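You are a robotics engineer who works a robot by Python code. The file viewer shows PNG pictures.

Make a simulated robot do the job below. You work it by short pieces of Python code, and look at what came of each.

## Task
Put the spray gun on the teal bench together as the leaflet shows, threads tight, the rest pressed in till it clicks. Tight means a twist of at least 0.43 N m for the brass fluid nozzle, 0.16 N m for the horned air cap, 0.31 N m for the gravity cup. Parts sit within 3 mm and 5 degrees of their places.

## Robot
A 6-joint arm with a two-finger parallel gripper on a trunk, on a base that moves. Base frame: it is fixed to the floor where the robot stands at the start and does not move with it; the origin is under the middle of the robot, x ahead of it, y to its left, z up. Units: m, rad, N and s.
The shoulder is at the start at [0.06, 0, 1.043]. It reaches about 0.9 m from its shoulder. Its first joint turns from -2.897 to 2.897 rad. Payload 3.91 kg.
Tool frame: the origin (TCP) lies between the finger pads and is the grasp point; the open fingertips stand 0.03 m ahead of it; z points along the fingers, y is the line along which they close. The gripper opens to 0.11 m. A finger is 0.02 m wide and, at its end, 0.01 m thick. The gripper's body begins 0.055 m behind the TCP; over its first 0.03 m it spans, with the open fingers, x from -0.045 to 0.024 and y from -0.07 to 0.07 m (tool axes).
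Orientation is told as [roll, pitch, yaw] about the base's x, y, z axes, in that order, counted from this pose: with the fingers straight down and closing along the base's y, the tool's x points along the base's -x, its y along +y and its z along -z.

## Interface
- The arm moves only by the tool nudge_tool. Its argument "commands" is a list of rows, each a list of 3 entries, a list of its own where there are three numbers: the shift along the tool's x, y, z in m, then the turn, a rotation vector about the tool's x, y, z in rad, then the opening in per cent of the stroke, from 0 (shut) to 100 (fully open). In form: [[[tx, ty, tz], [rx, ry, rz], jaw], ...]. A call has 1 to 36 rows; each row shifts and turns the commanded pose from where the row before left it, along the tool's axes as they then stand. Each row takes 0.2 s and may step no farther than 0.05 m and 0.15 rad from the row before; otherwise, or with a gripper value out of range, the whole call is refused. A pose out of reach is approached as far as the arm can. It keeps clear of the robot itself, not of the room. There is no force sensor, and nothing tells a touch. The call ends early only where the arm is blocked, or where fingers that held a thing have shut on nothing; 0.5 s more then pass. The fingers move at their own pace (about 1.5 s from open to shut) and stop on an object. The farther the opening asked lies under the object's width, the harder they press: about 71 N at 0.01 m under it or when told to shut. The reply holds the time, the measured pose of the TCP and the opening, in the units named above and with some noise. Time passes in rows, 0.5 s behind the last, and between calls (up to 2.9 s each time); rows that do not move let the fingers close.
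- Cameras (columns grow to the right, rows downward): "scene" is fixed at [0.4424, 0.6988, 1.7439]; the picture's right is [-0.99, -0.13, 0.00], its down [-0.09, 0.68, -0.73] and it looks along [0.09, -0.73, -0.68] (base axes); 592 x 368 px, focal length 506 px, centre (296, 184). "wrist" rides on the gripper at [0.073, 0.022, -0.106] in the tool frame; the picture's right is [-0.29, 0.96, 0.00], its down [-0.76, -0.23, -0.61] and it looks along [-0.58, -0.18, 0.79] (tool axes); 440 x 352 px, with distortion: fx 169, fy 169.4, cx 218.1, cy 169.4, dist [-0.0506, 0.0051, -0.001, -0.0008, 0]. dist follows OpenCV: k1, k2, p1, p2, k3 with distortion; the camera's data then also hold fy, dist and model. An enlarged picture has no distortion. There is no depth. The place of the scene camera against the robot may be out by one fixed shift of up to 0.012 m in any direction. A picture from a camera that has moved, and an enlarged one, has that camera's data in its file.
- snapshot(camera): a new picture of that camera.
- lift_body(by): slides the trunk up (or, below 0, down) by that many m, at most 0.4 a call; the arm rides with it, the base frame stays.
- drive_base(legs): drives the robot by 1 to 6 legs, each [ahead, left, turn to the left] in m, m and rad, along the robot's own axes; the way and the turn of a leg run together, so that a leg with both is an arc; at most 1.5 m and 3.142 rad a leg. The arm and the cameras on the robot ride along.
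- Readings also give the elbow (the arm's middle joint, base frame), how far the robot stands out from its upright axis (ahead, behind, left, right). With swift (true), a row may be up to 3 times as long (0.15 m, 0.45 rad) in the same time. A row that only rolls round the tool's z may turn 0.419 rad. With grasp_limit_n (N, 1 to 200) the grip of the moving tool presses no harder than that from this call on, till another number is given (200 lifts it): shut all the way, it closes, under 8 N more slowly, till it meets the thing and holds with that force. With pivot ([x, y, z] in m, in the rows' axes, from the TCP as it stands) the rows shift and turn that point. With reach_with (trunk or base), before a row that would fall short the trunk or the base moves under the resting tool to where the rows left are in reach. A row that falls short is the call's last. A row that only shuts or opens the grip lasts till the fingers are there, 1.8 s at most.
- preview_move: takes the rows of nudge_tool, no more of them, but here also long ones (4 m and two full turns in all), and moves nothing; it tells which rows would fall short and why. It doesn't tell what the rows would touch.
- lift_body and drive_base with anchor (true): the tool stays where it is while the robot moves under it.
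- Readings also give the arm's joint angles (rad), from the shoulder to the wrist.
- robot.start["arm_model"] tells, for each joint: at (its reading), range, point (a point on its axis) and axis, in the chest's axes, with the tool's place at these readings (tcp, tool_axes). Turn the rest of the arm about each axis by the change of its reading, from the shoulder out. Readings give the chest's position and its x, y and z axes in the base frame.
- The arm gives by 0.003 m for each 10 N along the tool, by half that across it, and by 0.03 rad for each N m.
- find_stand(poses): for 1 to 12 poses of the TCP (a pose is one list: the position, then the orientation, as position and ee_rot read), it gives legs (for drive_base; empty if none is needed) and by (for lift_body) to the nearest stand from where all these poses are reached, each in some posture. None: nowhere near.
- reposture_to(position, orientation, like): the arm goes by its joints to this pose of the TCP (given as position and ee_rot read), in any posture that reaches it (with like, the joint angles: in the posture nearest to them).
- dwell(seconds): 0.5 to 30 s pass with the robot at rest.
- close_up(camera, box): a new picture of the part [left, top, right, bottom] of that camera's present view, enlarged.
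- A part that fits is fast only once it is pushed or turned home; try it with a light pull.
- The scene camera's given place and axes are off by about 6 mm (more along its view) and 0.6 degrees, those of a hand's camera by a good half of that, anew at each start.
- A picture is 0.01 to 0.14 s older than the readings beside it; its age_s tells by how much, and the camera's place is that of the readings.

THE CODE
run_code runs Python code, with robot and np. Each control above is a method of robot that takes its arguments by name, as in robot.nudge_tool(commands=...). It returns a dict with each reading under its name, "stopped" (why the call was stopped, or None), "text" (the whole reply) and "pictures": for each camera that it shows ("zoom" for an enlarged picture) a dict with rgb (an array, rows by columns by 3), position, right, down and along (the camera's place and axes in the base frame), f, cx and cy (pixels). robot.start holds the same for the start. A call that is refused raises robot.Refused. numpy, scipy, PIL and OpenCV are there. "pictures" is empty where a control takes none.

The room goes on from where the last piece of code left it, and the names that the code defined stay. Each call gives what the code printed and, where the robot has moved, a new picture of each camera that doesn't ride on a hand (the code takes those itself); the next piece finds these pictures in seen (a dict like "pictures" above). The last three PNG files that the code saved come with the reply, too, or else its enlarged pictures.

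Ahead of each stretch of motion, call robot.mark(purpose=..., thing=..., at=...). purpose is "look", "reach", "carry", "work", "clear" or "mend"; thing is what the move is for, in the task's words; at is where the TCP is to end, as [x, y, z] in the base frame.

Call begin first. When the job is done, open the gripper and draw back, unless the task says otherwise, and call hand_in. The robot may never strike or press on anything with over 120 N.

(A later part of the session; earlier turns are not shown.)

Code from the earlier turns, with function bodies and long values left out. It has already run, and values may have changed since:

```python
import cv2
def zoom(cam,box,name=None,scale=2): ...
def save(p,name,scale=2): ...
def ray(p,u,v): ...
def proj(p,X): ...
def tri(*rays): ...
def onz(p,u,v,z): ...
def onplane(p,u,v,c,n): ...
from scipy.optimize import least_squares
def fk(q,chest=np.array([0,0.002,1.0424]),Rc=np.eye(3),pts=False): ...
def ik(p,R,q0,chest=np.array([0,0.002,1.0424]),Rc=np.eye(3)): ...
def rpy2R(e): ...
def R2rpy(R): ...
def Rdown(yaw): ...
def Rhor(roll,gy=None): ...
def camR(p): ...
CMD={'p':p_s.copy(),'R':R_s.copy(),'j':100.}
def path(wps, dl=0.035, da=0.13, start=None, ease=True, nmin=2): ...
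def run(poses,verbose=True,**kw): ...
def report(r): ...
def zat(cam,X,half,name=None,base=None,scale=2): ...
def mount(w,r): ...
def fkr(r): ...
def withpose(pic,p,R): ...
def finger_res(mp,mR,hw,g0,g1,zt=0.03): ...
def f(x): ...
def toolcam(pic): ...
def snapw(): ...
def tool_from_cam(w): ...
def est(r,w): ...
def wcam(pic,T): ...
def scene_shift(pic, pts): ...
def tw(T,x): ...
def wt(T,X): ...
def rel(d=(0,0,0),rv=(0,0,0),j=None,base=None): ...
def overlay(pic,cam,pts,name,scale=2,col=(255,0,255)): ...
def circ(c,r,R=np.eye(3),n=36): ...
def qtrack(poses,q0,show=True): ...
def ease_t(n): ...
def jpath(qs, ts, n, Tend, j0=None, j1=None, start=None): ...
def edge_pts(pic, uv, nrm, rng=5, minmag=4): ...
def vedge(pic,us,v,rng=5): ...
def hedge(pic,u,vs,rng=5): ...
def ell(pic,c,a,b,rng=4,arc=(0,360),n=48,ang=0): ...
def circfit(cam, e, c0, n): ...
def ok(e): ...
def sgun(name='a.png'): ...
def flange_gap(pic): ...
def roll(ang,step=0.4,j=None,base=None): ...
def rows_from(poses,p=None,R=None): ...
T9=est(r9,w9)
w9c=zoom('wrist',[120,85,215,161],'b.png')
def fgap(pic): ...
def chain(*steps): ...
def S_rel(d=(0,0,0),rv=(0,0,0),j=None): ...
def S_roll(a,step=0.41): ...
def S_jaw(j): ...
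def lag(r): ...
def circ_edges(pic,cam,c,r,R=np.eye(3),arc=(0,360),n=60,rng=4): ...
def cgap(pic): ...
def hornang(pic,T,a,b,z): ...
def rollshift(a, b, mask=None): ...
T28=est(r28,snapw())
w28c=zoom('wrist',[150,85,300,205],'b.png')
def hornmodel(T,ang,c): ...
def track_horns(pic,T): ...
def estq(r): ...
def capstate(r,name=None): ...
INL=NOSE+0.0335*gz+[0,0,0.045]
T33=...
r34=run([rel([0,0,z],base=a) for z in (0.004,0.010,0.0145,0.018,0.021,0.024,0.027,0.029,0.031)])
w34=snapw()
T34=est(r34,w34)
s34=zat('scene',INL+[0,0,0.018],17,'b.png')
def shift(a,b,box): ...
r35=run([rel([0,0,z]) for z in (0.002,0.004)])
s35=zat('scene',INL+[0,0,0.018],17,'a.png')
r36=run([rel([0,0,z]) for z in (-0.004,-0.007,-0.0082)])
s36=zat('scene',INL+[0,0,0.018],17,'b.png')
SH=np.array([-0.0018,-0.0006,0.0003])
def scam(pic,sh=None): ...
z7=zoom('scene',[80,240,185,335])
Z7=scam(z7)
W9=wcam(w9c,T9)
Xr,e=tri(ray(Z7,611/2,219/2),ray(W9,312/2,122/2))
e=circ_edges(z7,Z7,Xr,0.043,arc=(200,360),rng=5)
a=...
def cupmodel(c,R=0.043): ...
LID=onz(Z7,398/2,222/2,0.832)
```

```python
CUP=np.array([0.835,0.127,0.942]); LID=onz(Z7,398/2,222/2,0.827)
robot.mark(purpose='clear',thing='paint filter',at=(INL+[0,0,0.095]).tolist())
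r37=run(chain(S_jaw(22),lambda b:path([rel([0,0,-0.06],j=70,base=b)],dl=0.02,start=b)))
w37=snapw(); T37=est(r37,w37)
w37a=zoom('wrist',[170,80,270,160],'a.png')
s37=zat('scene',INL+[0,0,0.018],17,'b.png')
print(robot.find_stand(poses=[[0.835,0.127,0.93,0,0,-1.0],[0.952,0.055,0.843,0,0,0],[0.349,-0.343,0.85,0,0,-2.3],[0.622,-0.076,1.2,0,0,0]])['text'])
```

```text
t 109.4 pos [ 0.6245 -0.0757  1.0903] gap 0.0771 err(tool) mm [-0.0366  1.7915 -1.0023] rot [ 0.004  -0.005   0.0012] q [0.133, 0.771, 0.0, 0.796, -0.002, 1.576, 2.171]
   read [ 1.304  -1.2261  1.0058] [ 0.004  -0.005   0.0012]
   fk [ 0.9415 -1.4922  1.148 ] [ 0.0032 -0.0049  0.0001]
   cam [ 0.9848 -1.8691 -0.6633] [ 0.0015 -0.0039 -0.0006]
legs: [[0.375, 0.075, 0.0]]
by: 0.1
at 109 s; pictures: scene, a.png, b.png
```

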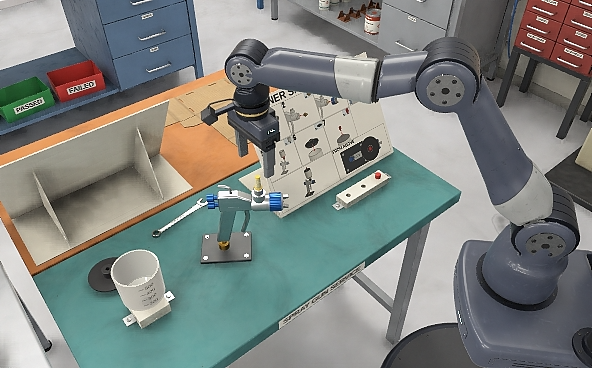

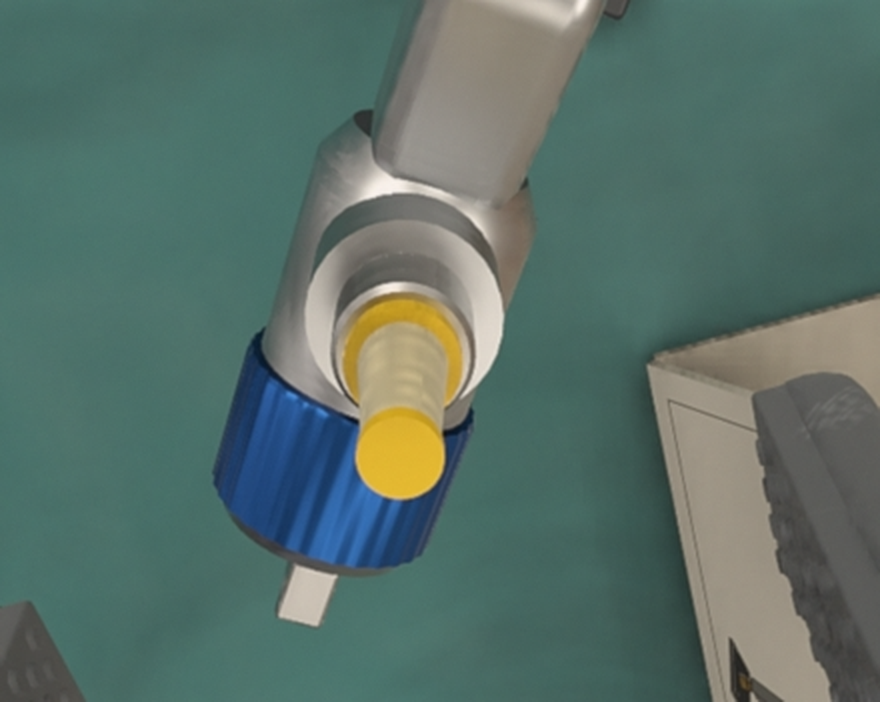

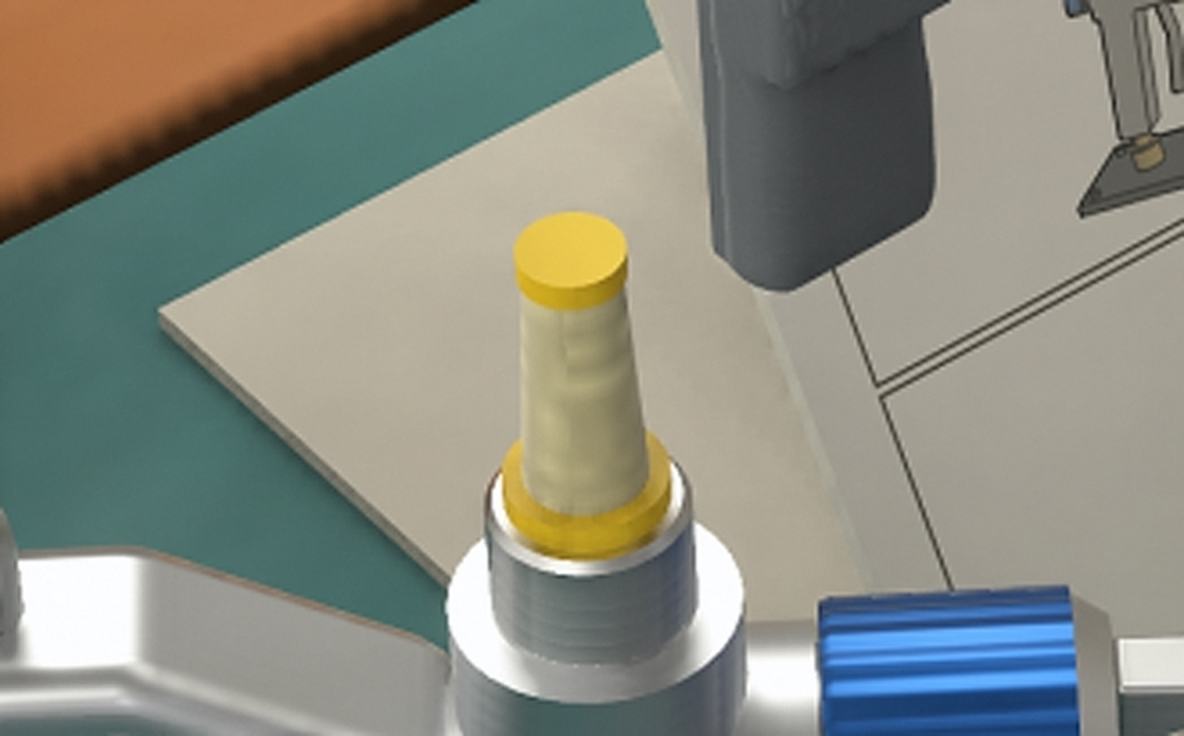

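```python
ch=np.array([0.28,0.308,1.0424])
for nm,p,y in [('cup',[0.835,0.127,0.93],-1),('lid',[0.952,0.055,0.843],0),('plug',[0.349,-0.343,0.85],0.8),('top',[0.622,-0.076,1.21],0)]:
    print(nm,ik(np.array(p),Rdown(y),[0.5,0.8,0,1.0,0,1.2,0],ch))
robot.mark(purpose='reach',thing='gravity cup',at=[0.835,0.127,0.932])
r38=robot.drive_base(legs=[[0.28,0.308,0.0]],anchor=True)
print(r38['text'])
w38=snapw(); T38=est(r38,w38)
w38a=zoom('wrist',[170,80,270,160],'a.png')
s38=zat('scene',INL+[0,0,0.018],17,'b.png')
```

```text
cup (array([ 0.3492,  0.8065,  0.    ,  1.2414, -0.0008,  1.0934,  0.6513]), np.float64(3.636616561355614e-13))
lid (array([ 0.3909,  1.3162,  0.    ,  0.5135, -0.0007,  1.3115, -0.3907]), np.float64(1.3628793273764694e-14))
plug (array([ 1.5572,  1.2607,  0.    ,  0.6061,  0.0001,  1.274 , -2.3571]), np.float64(5.119630669204965e-11))
top (array([ 0.9362,  0.4755,  0.    ,  0.9011, -0.0004,  1.7643, -0.9362]), np.float64(7.926963252418535e-14))
t: 118.2
position: [0.6249, -0.0782, 1.0893]
ee_rot: [-0.003, -0.001, -2.305]
finger_gap: 0.0771
joint angles: [0.935, 0.503, 0.0, 1.22, -0.003, 1.417, 1.368]
elbow: [0.4323, 0.1855, 1.3772]
trunk travel left (down, up): [-0.483, 0.107]
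robot x, y, heading: [0.2802, 0.3071, 0.002]
stands out: [0.433, 0.296, 0.296, 0.44]
chest position: [0.2822, 0.306, 1.0433]
chest axes: [[1.0, 0.0, -0.0003], [0.0, 1.0, 0.0004], [0.0003, -0.0004, 1.0]]
   read [ 1.704  -3.7261  0.0058] [ 0.005  -0.003   0.0012]
   fk [ 2.0286 -4.5598  1.3556] [ 0.0021 -0.0046 -0.0014]
   cam [ 0.0184 -4.6371 -0.2093] [ 0.0043 -0.0038 -0.0017]
at 118 s; pictures: scene, a.png, b.png
```

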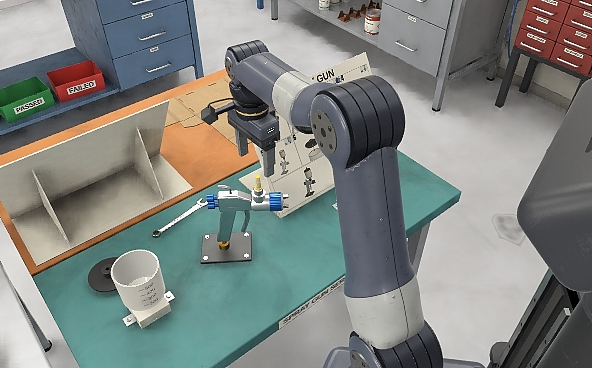

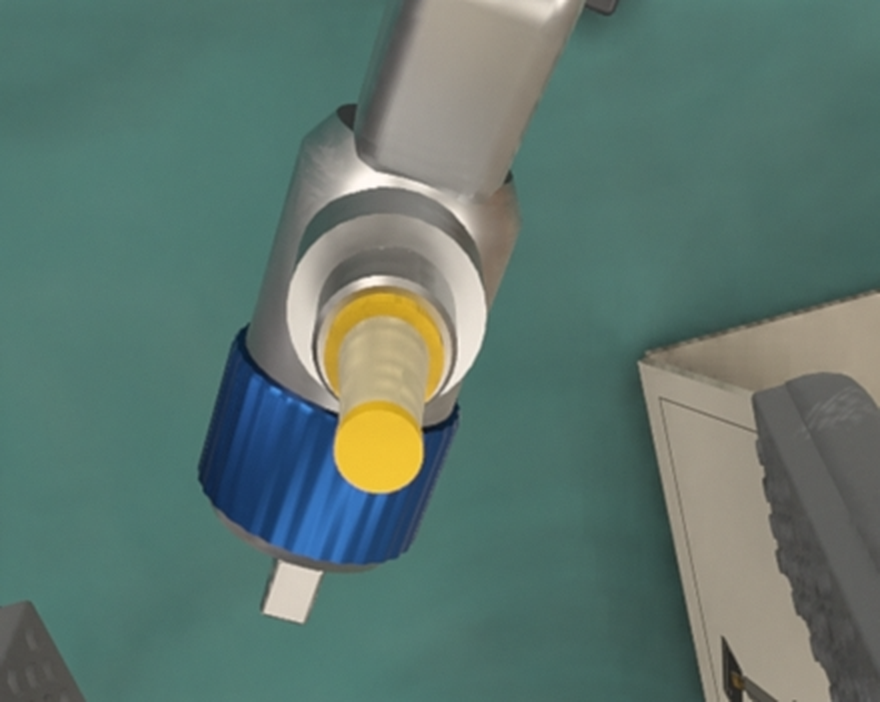

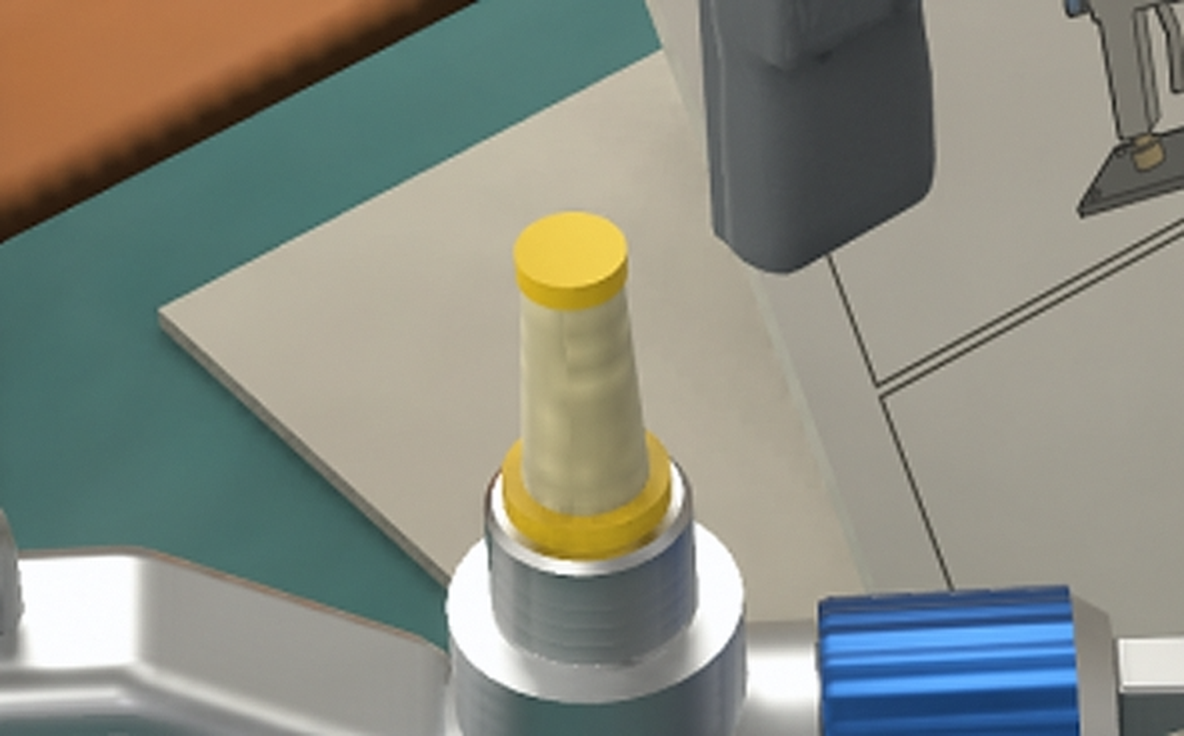

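```python
CH=np.array(r38['chest position'])
CMD['p'],CMD['R']=T38[0].copy(),T38[1].copy()
print('filter top',onz(wcam(w38a,T38),378/2,453/2,1.0283),onz(wcam(w37a,T37),400/2,458/2,1.0283))
pl=path([([0.74,0.037,1.06],Rdown(-1.6),95),(CUP+[0,0,0.046],Rdown(-1.0),100)],dl=0.036,da=0.135)
print(robot.preview_move(commands=rows_from(pl))['text'],len(pl))
r39=run(pl)
w39=snapw(); T39=est(r39,w39)
w39a=zoom('wrist',[140,75,295,199],'a.png')
s39=zoom('scene',[80,215,185,310],'b.png')
```

```text
filter top [ 0.6228 -0.0758  1.0283] [ 0.6235 -0.0758  1.0283]
every row is in reach 12
t 121.0 pos [0.8354 0.1278 0.9884] gap 0.1091 err(tool) mm [ 0.4571  0.7688 -0.4   ] rot [ 0.002 -0.001 -0.004] q [0.347, 0.724, 0.0, 1.192, -0.002, 1.225, 0.648]
   read [0.4 0.8 0.4] [ 0.002 -0.001 -0.004]
   fk [ 0.3102 -1.2299  0.1191] [ 0.0016 -0.0004 -0.0058]
   cam [-0.1233 -0.3383 -1.5546] [ 0.0009 -0.0003 -0.0056]
at 121 s; pictures: scene, a.png, b.png
```

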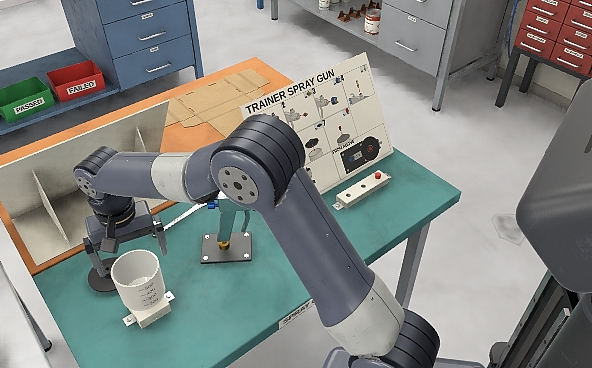

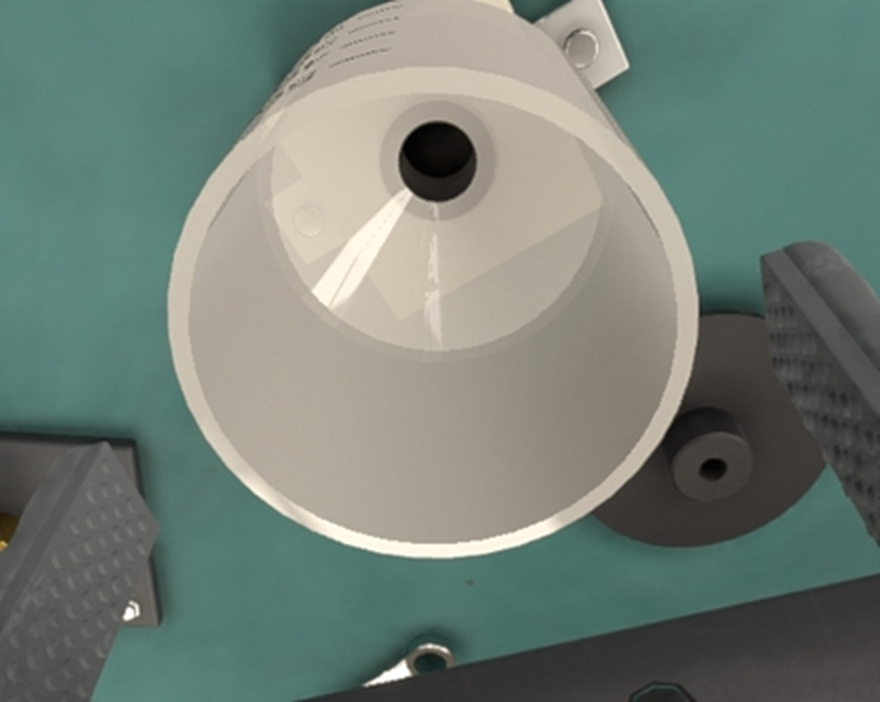

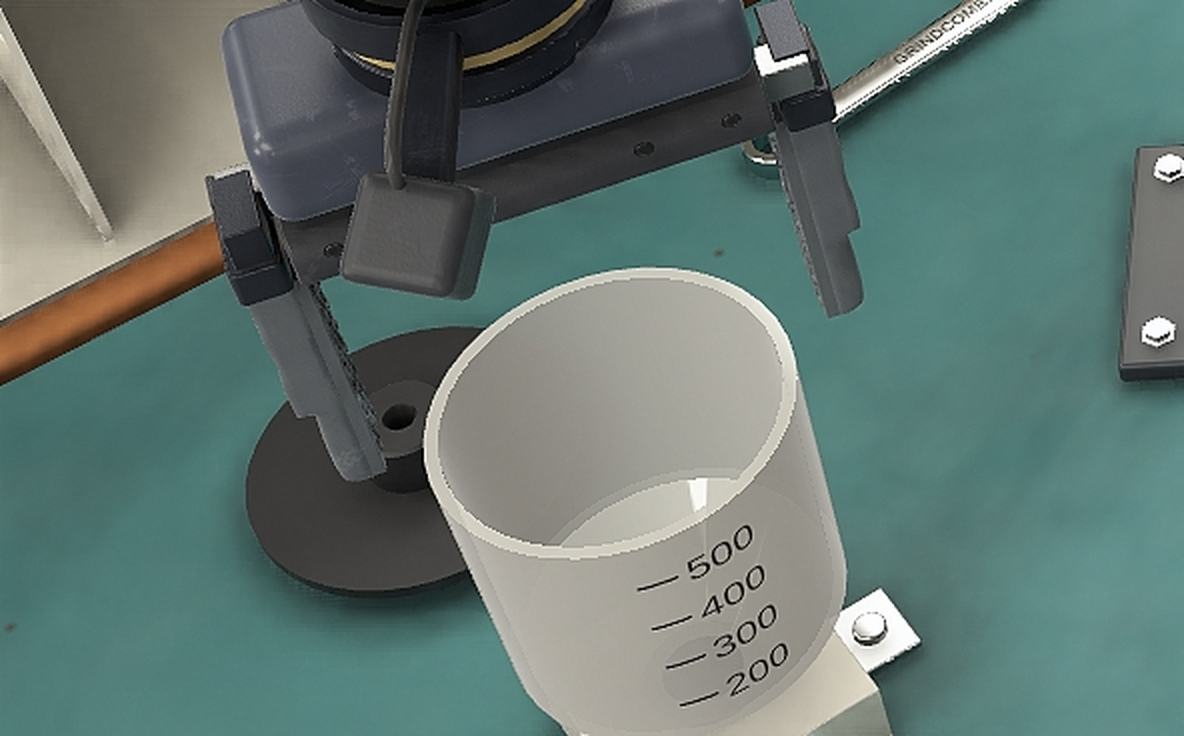

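```python
tc=toolcam(w39a)
e=ell(w39a,(433,313),265,246,3,n=120); e2=ell(w39a,(437.5,161),39,41,3)
for z in (0.044,0.046,0.048):
    a=circfit(tc,e,[0,0,z],[0,0,1]); b=circfit(tc,e2,[0,0,z+0.115],[0,0,1]); print(a[0]*1000,a[1]*1000,a[2]*1000,b[0]*1000,b[1]*1000)
sh=scene_shift(s39,[((385,472),tw(T39,[0.0097,0.0549,0.03])),((830,318),tw(T39,[0.0097,-0.0549,0.03]))]); print(sh*1000)
S39=scam(s39,sh.mean(0))
es=circ_edges(s39,S39,CUP,0.043,arc=(190,350),rng=5); cs_=circfit(S39,es,CUP,[0,0,1]); print(cs_)
cw=circfit(tc,e,[0,0,0.046],[0,0,1])[0]
X,er=tri(ray(S39,*proj(S39,cs_[0])[0]),ray(wcam(w39a,T39),*proj(tc,cw)[0])); print(X,er,wt(T39,X)*1000)
Xl,er=tri(ray(S39,398/2,416/2),ray(wcam(w39a,T39),713/2,469/2)); print('lid',Xl,er)
```

```text
[ 2.1988  1.239  44.    ] 45.687552293803925 0.052588575362496476 [  1.9219   1.6024 159.    ] 10.585405082274027
[ 1.2505  0.93   46.    ] 46.30123756531176 0.05326623231017083 [  1.3847   1.4309 161.    ] 10.665628698115702
[ 0.3022  0.621  48.    ] 46.91492260344944 0.05394414941375589 [  0.8475   1.2594 163.    ] 10.745852275204676
[[-1.1845 -0.0396 -0.6284]
 [ 0.0331  0.7466 -0.5507]]
(array([0.8358, 0.1282, 0.942 ]), np.float64(0.04633203371209585), np.float64(4.646202577326605e-05))
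[0.8351 0.1292 0.9434] [np.float64(6.434725876315973e-05), np.float64(6.43472587631148e-05)] [ 2.1383  1.2662 44.2022]
lid [0.9494 0.0613 0.8335] [np.float64(4.723445994075184e-05), np.float64(4.7234459940453225e-05)]
at 121 s; pictures: none, as the robot has not moved
```

```python
r40=run(chain(lambda b:path([rel([0.0015,0.0011,0.042],[-0.001,0,0],j=94,base=b)],dl=0.015,start=b)))
w40a=zoom('wrist',[130,90,305,230],'c.png')
def cupfit(pic,z0,c0=(0,0)):
    tc=toolcam(pic)
    e=circ_edges(pic,tc,[c0[0],c0[1],z0],0.0462,arc=(-110,110),n=90,rng=4)
    def f(x):
        X=np.array([onz(tc,u,v,x[2]) for u,v in e]); return (np.linalg.norm(X[:,:2]-x[:2],axis=1)-0.0461)*1000
    s=least_squares(f,[0,0,z0],x_scale=0.001,loss='cauchy',f_scale=0.1); return s.x*1000,np.median(np.abs(s.fun)),len(e)
cf=cupfit(w40a,0.0033); print(cf)
if np.linalg.norm(cf[0][:2])<1.5:
    r41=run(chain(S_jaw(0)),grasp_limit_n=25)
    w41=snapw(); T41=est(r41,w41)
    w41a=zoom('wrist',[130,90,305,230],'a.png'); print(cupfit(w41a,0.0033))
    w41b=zoom('wrist',[182,85,252,141],'b.png')
```

```text
t 122.3 pos [0.8358 0.1288 0.9449] gap 0.1053 err(tool) mm [-0.4176  0.5446  1.1005] rot [ 0.003  0.001 -0.004] q [0.344, 0.777, 0.0, 1.239, -0.002, 1.126, 0.654]
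(array([-0.2014, -0.1485,  3.877 ]), np.float64(0.05608371532982159), 89)
t 123.7 pos [0.8361 0.1285 0.9454] gap 0.0917 err(tool) mm [-0.8321  0.6355  0.6006] rot [ 0.001  0.001 -0.004] q [0.344, 0.777, 0.0, 1.239, 0.0, 1.126, 0.653]
   read [ 0.9848 -0.3565 -0.6   ] [ 0.001  0.001 -0.004]
   fk [ 0.1628 -0.9205  0.3057] [ 0.0017  0.0014 -0.0032]
   cam [-0.7532 -1.0717 -0.1939] [ 0.0007 -0.0002 -0.0028]
(array([-0.182 , -0.3265,  4.5407]), np.float64(0.06164209613555155), 87)
at 124 s; pictures: scene, c.png, a.png, b.png
```

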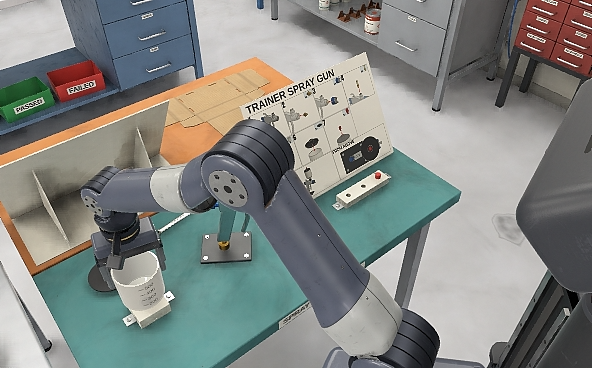

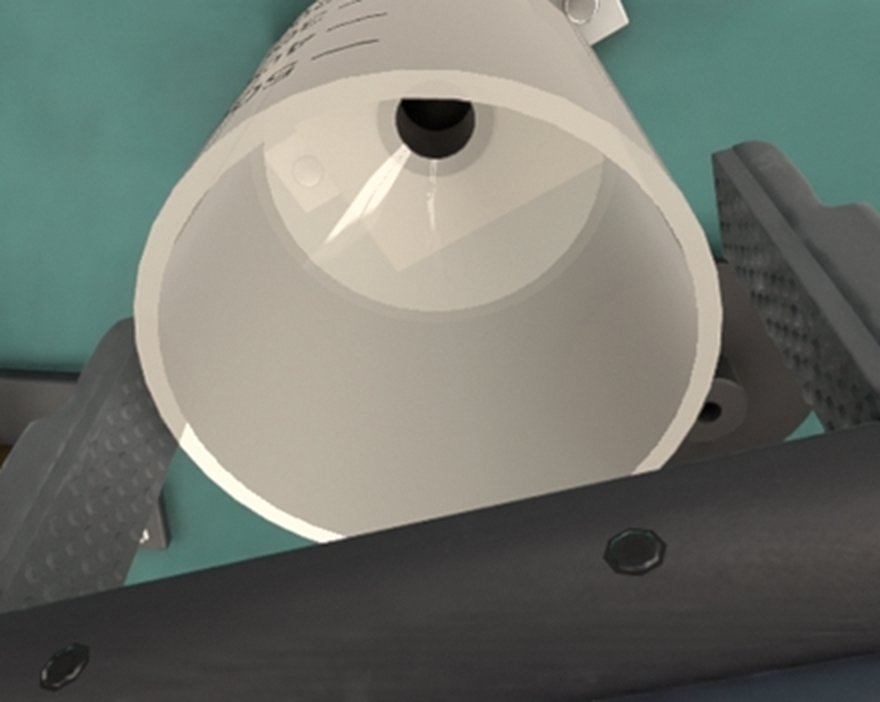

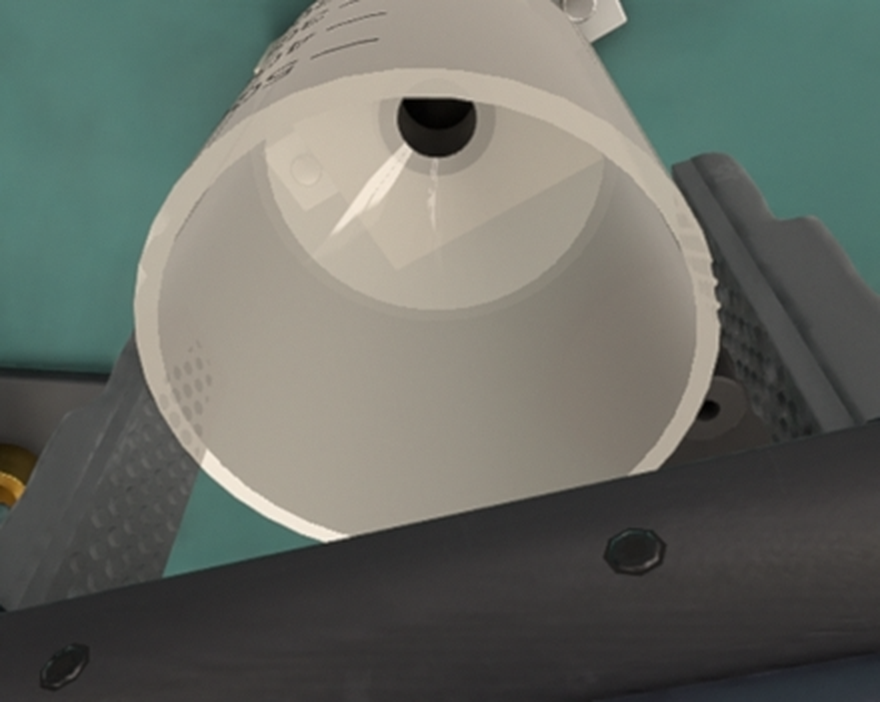

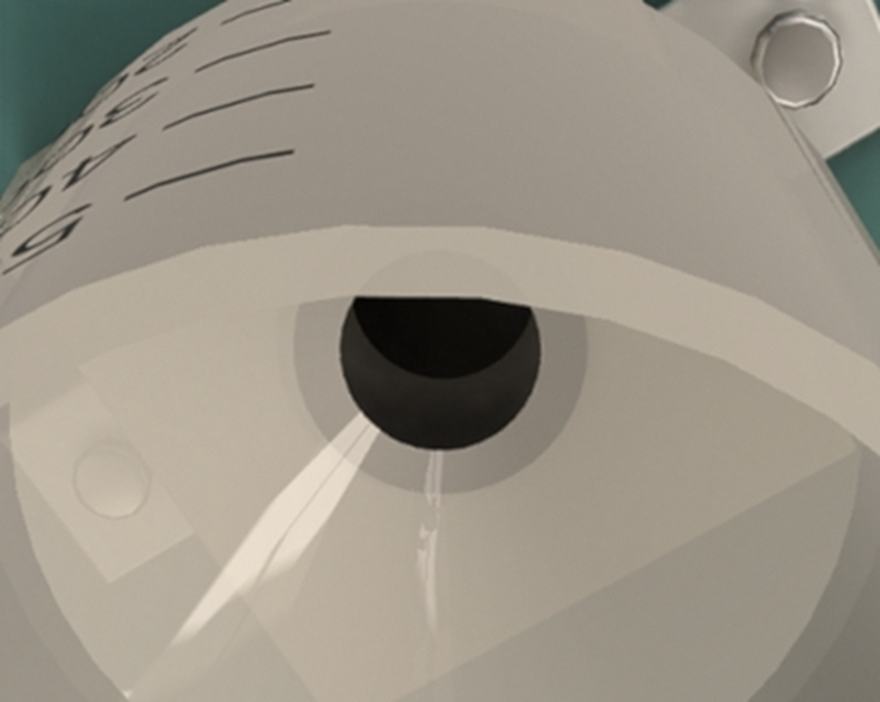

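```python
INL=np.array([0.6227,-0.0758,0.9948])
robot.mark(purpose='carry',thing='gravity cup',at=(INL+[0,0,0.131]).tolist())
OFF=np.array([0,0.0005,0.0]); p0=CMD['p'].copy()
pl=path([(p0+[0,0,0.04],CMD['R'],0),(p0+[-0.03,-0.028,0.14],Rdown(-0.75),0),([0.71,0.01,1.18],Rdown(-0.25),0),(INL+[0,0,0.191]+OFF,Rdown(0.1),0)],dl=0.032)
print(np.array([x[0] for x in pl])); print(robot.preview_move(commands=rows_from(pl))['text'])
r42=run(pl)
w42=snapw(); T42=est(r42,w42)
w42a=zoom('wrist',[130,90,305,230]); print(cupfit(w42a,0.0045))
w42b=zoom('wrist',[182,85,252,141],'a.png')
s42=zat('scene',INL+[0,0,0.04],24,'b.png')
s42b=zat('scene',INL+[0,0,0.11],56,'c.png')
```

```text
[[ 0.8351  0.1289  0.9584]
 [ 0.8351  0.1289  0.9827]
 [ 0.8323  0.1262  1.0128]
 [ 0.8239  0.1184  1.0428]
 [ 0.8127  0.1079  1.0704]
 [ 0.8009  0.0969  1.0939]
 [ 0.7864  0.0832  1.1171]
 [ 0.7689  0.0665  1.1397]
 [ 0.7494  0.0479  1.1592]
 [ 0.7291  0.0284  1.1735]
 [ 0.709   0.009   1.1801]
 [ 0.6885 -0.0108  1.1825]
 [ 0.6671 -0.0318  1.1843]
 [ 0.6447 -0.0537  1.1854]
 [ 0.6297 -0.0684  1.1858]
 [ 0.6227 -0.0753  1.1858]]
every row is in reach
t 127.5 pos [ 0.6218 -0.0754  1.1858] gap 0.0917 err(tool) mm [ 0.9055 -0.0097  0.    ] rot [-0.003  0.005 -0.001] q [0.934, 0.466, 0.0, 0.984, -0.002, 1.695, -1.035]
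   read [-0.9 -0.1  0. ] [-0.003  0.005 -0.001]
   fk [-0.5849 -0.3515  0.0501] [-0.0031  0.0037 -0.0008]
   cam [ 0.0902 -0.8477 -0.2412] [-0.0032  0.0051 -0.0006]
(array([-0.2559, -0.3495,  4.5595]), np.float64(0.07324317616860809), 87)
at 128 s; pictures: scene, a.png, b.png, c.png
```

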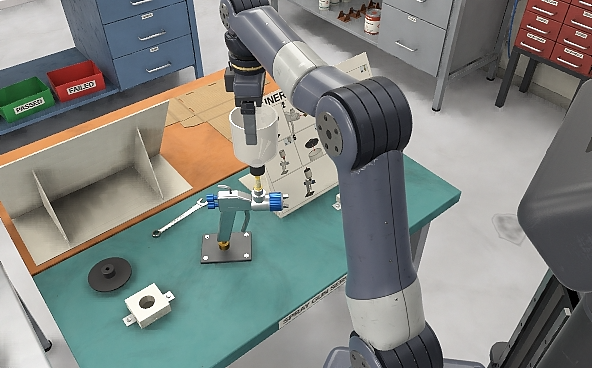

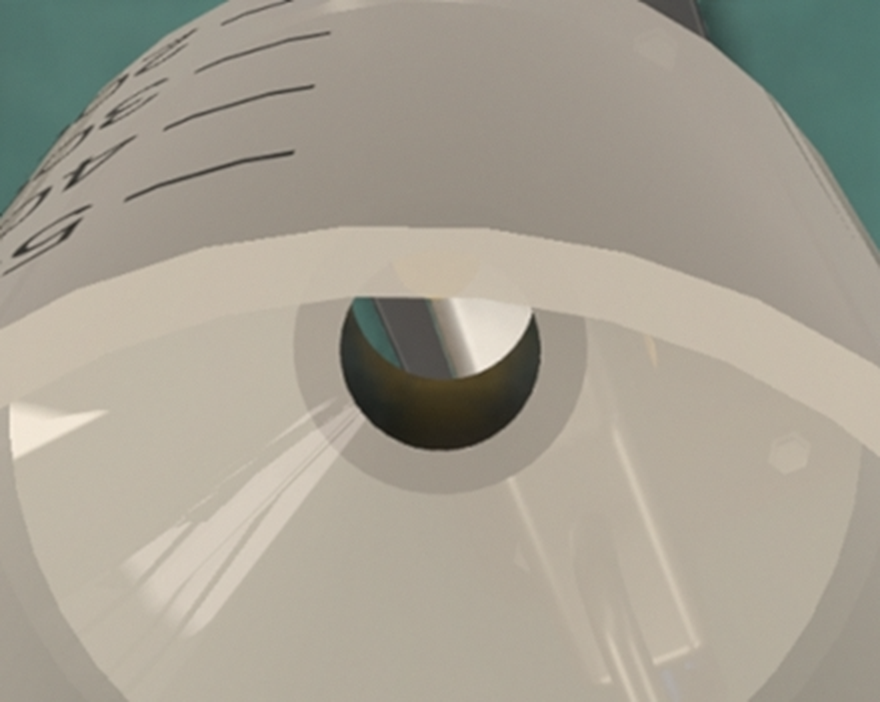

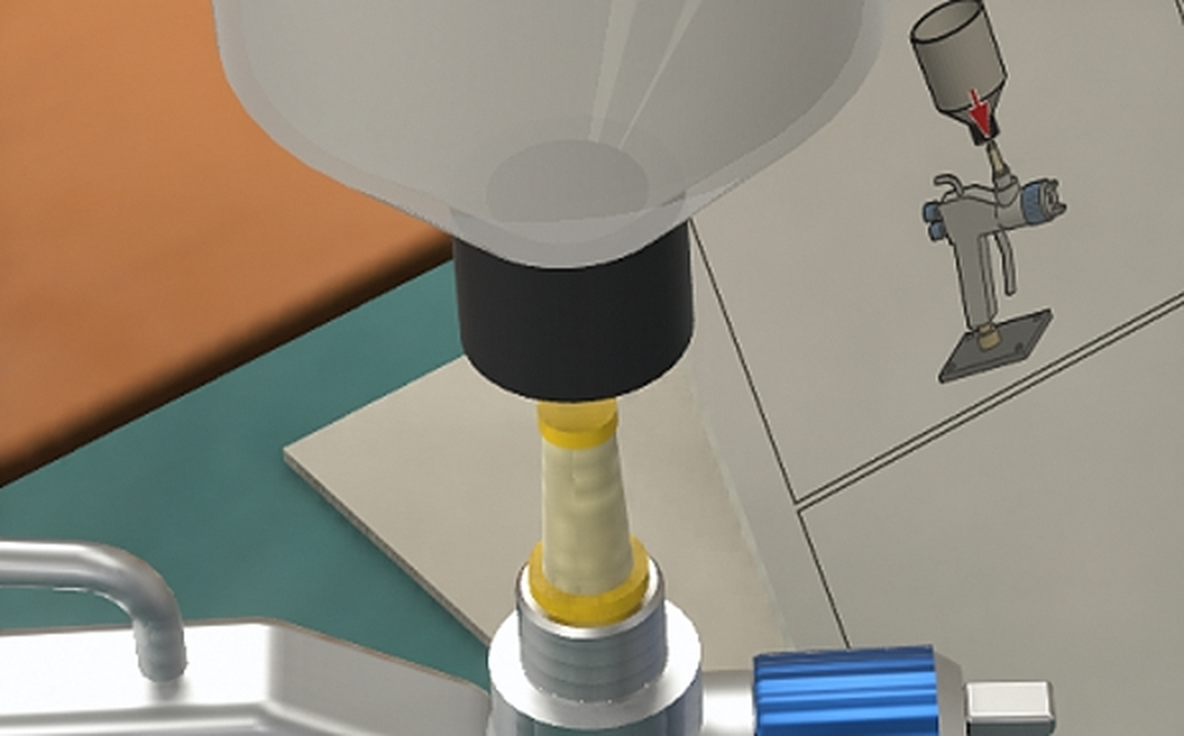

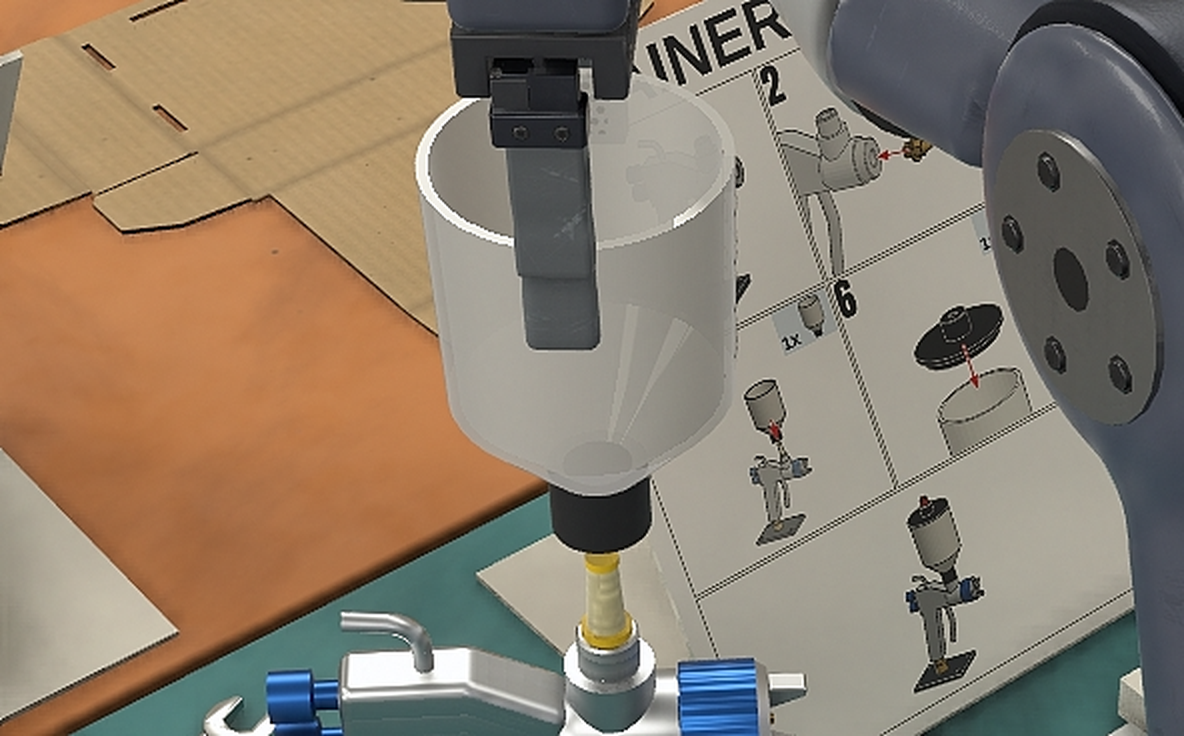

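```python
a=rel([0,-0.0007,0],[0.003,-0.0045,0])
r43=run(path([(a[0]+[0,0,-0.04],a[1],0)],dl=0.014))
w43=snapw(); T43=est(r43,w43); print(R2rpy(T43[1]))
w43b=zoom('wrist',[182,85,252,141],'a.png')
s43=zat('scene',INL+[0,0,0.01],17,'b.png')
```

```text
t 128.8 pos [ 0.624  -0.0751  1.1464] gap 0.0917 err(tool) mm [-1.3162  0.7674 -0.5964] rot [ 0.003   0.0025 -0.    ] q [0.935, 0.466, 0.0, 1.105, 0.002, 1.564, -1.035]
   read [1.2301 0.8965 0.6   ] [ 0.003   0.0025 -0.    ]
   fk [ 0.1341 -0.2034 -0.7591] [ 0.0005 -0.0002 -0.0001]
   cam [ 0.863  -0.0043 -0.0506] [ 0.0025  0.0014 -0.0002]
[-0.005  -0.0033  0.1001]
at 129 s; pictures: scene, a.png, b.png
```

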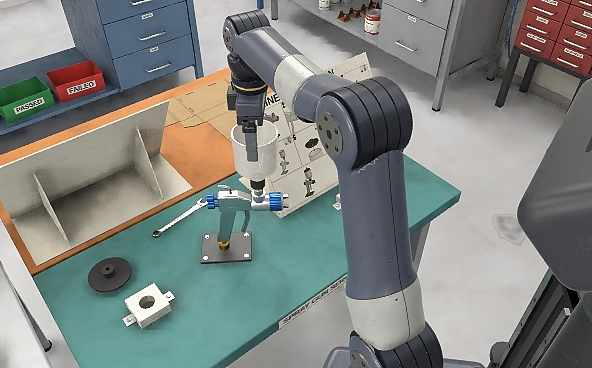

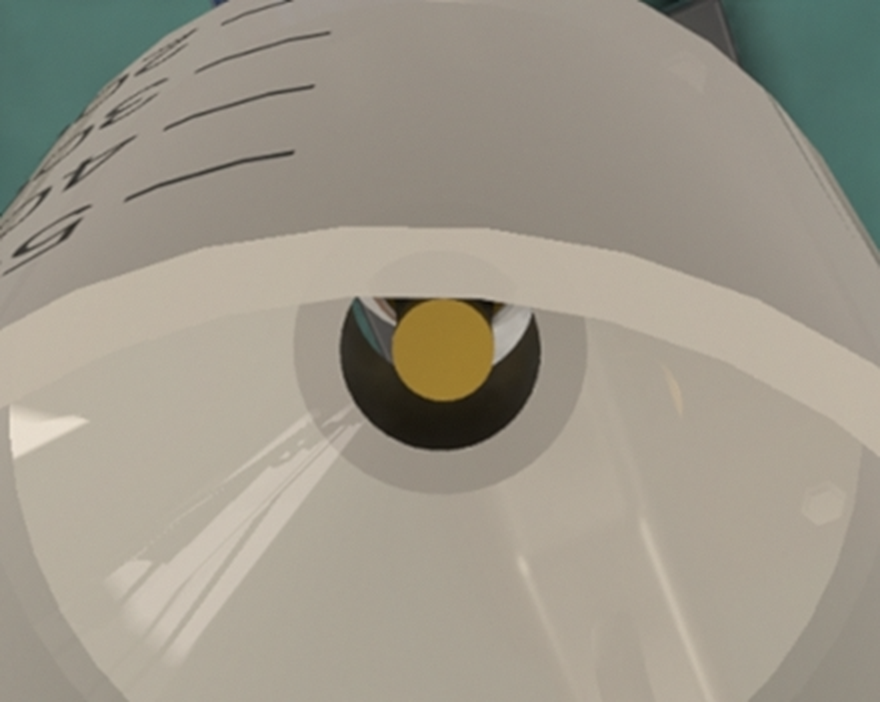

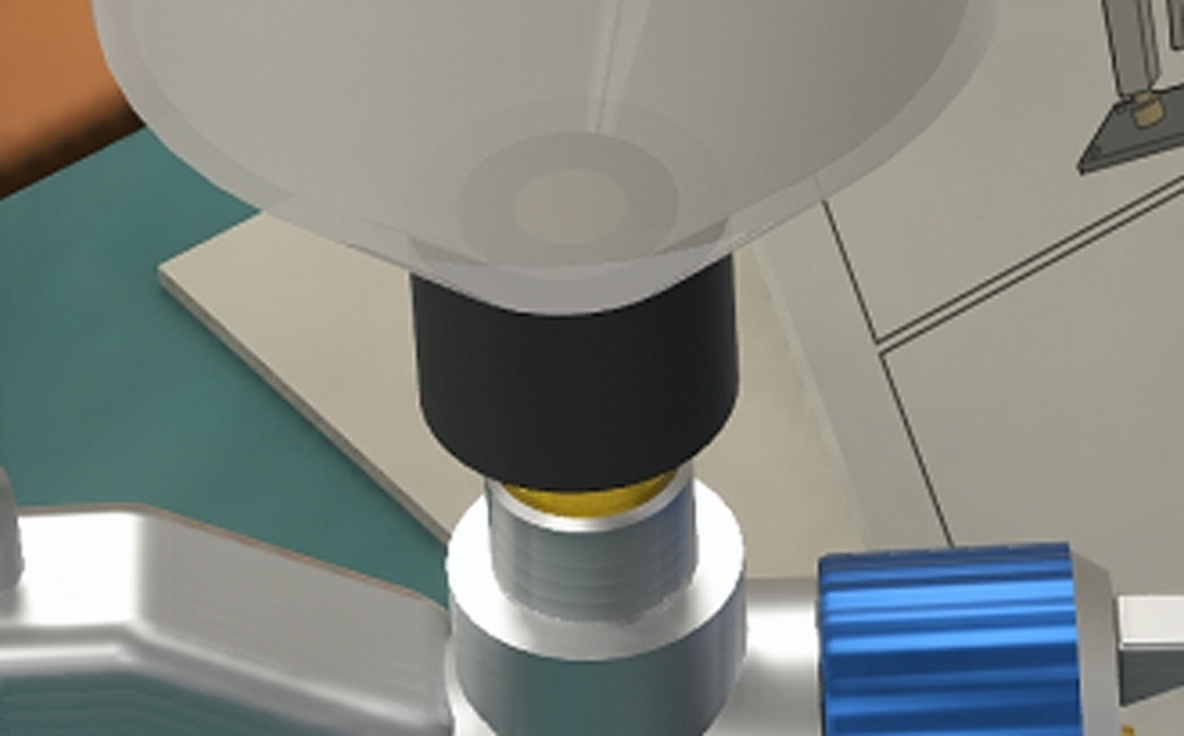

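```python
a=rel([0,0,0],[-0.003,0.002,0])
r44=run([(a[0]+[0,0,-z],a[1],0) for z in (0.003,0.007,0.010,0.012,0.014)])
T44=estq(r44); dz=(T43[0]-T44[0])[2]; print(dz)
if dz>0.012:
    robot.mark(purpose='work',thing='gravity cup',at=(INL+[0,0,0.127]).tolist())
    r44=run([(a[0]+[0,0,-z],a[1],0) for z in (0.0165,0.019,0.021,0.0225)])
w44=snapw(); T44=est(r44,w44); print(T43[0]-T44[0],R2rpy(T44[1]))
w44a=zoom('wrist',[130,90,305,230]); print(cupfit(w44a,0.0045))
w44b=zoom('wrist',[182,85,252,141],'a.png')
def sneck(name='b.png'): return zat('scene',INL+[0,0,0.01],17,name)
s44=sneck()
```

```text
t 130.1 pos [ 0.6239 -0.0756  1.1315] gap 0.0917 err(tool) mm [-1.1633  0.2817  0.3029] rot [0.006  0.0005 0.    ] q [0.934, 0.471, 0.0, 1.141, 0.0, 1.524, -1.035]
0.014568723117620808
t 131.4 pos [ 0.6229 -0.0759  1.1278] gap 0.0912 err(tool) mm [-0.1504  0.083  -4.4996] rot [ 0.006  -0.0015  0.    ] q [0.935, 0.471, 0.0, 1.154, 0.003, 1.51, -1.037]
   read [0.1301 0.0965 4.5   ] [ 0.006  -0.0015  0.    ]
   fk [0.0675 0.8489 3.2497] [ 0.0034 -0.0031 -0.002 ]
   cam [0.0417 0.7389 3.815 ] [ 0.0039 -0.0033 -0.0009]
[ 0.0007 -0.0003  0.0186] [-0.0044 -0.0051  0.101 ]
(array([-0.2788, -0.3478,  4.3914]), np.float64(0.0753688793782778), 87)
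at 131 s; pictures: scene, a.png, b.png
```

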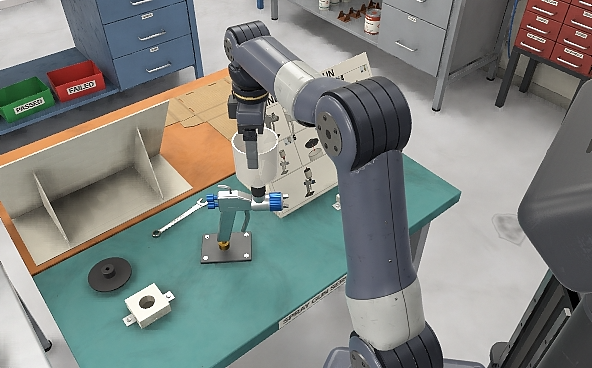

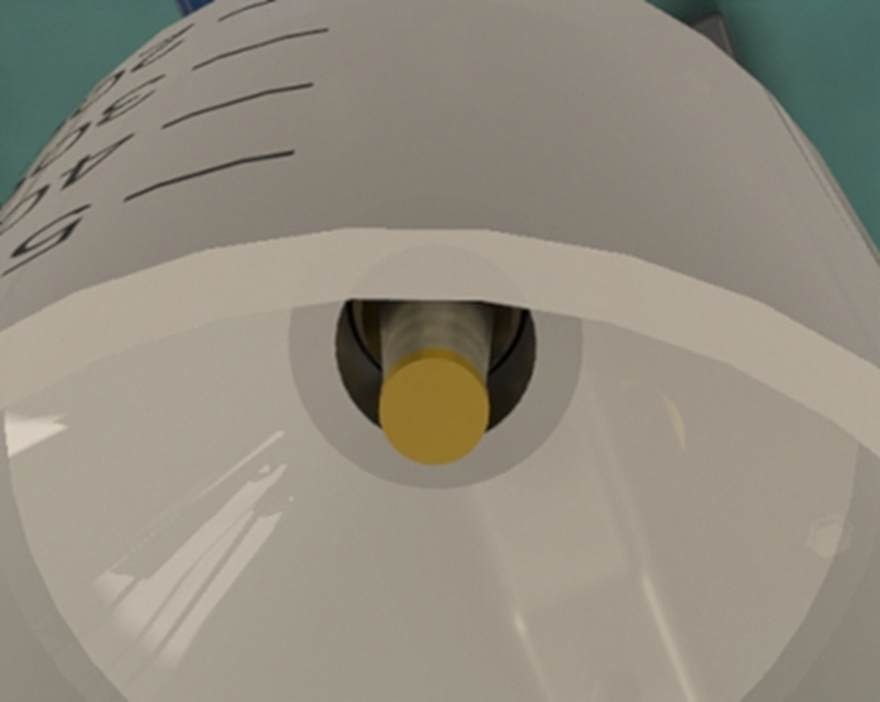

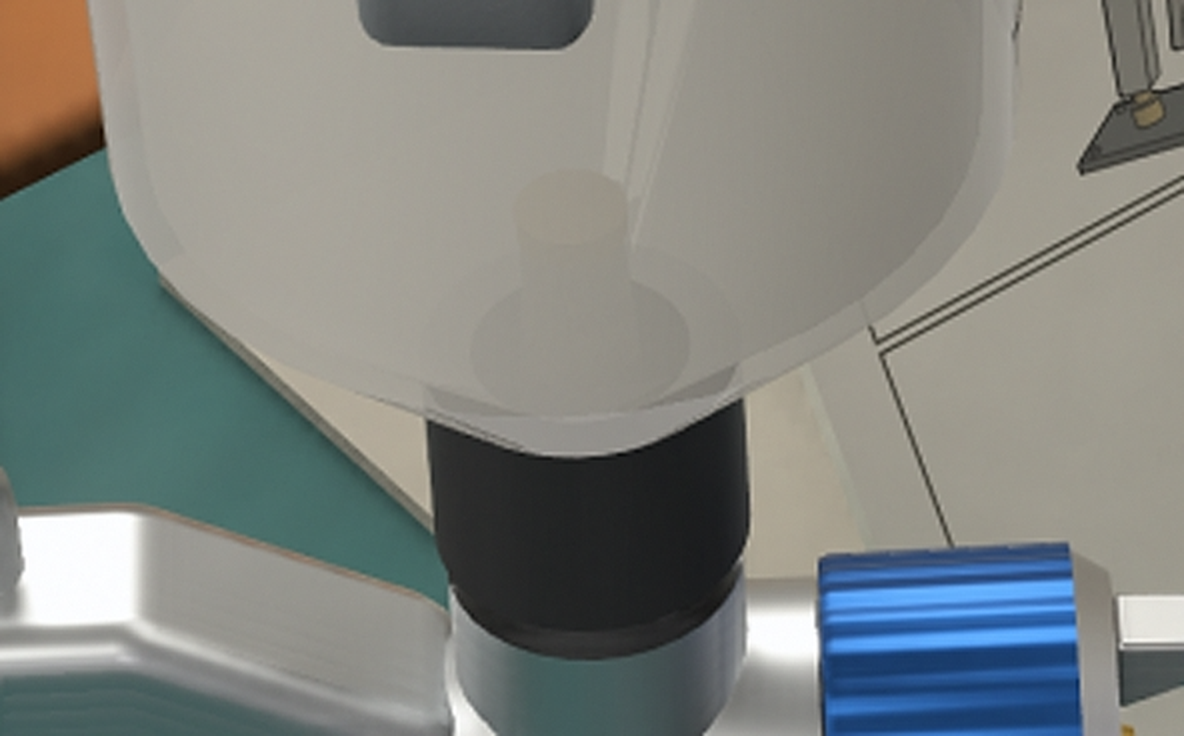

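```python
def neckz(pic):
    g=pic['rgb'].astype(float).mean(2)[:,283:295].mean(1); thr=(g[215:222].mean()+g[275:285].mean())/2
    i=np.argmax(g[215:]<thr)+215; return round((i-1+(g[i-1]-thr)/(g[i-1]-g[i])-228.5)*0.272,2)
print(neckz(s44))
r45=run(roll(3.96,0.36)); utot=3.96
T45=est(r45,snapw()); s45=sneck(); print(neckz(s45),lag(r45))
w45b=zoom('wrist',[182,85,252,141],'a.png')
```

```text
-0.11
t 134.1 pos [ 0.6232 -0.0739  1.1252] gap 0.0911 err(tool) mm [-1.0528 -1.8649 -1.8984] rot [-0.0038  0.0003 -0.0008] q [0.934, 0.473, 0.0, 1.154, -0.002, 1.513, 2.925]
   read [0.4301 2.0965 1.9   ] [-0.0038  0.0003 -0.0008]
   fk [-0.7556  0.7367  2.2303] [-0.0036 -0.0013 -0.0012]
   cam [-1.4096  2.3632  1.9084] [-0.0034  0.0004 -0.0004]
0.8 0.0008140824231693752
at 134 s; pictures: scene, b.png, a.png
```

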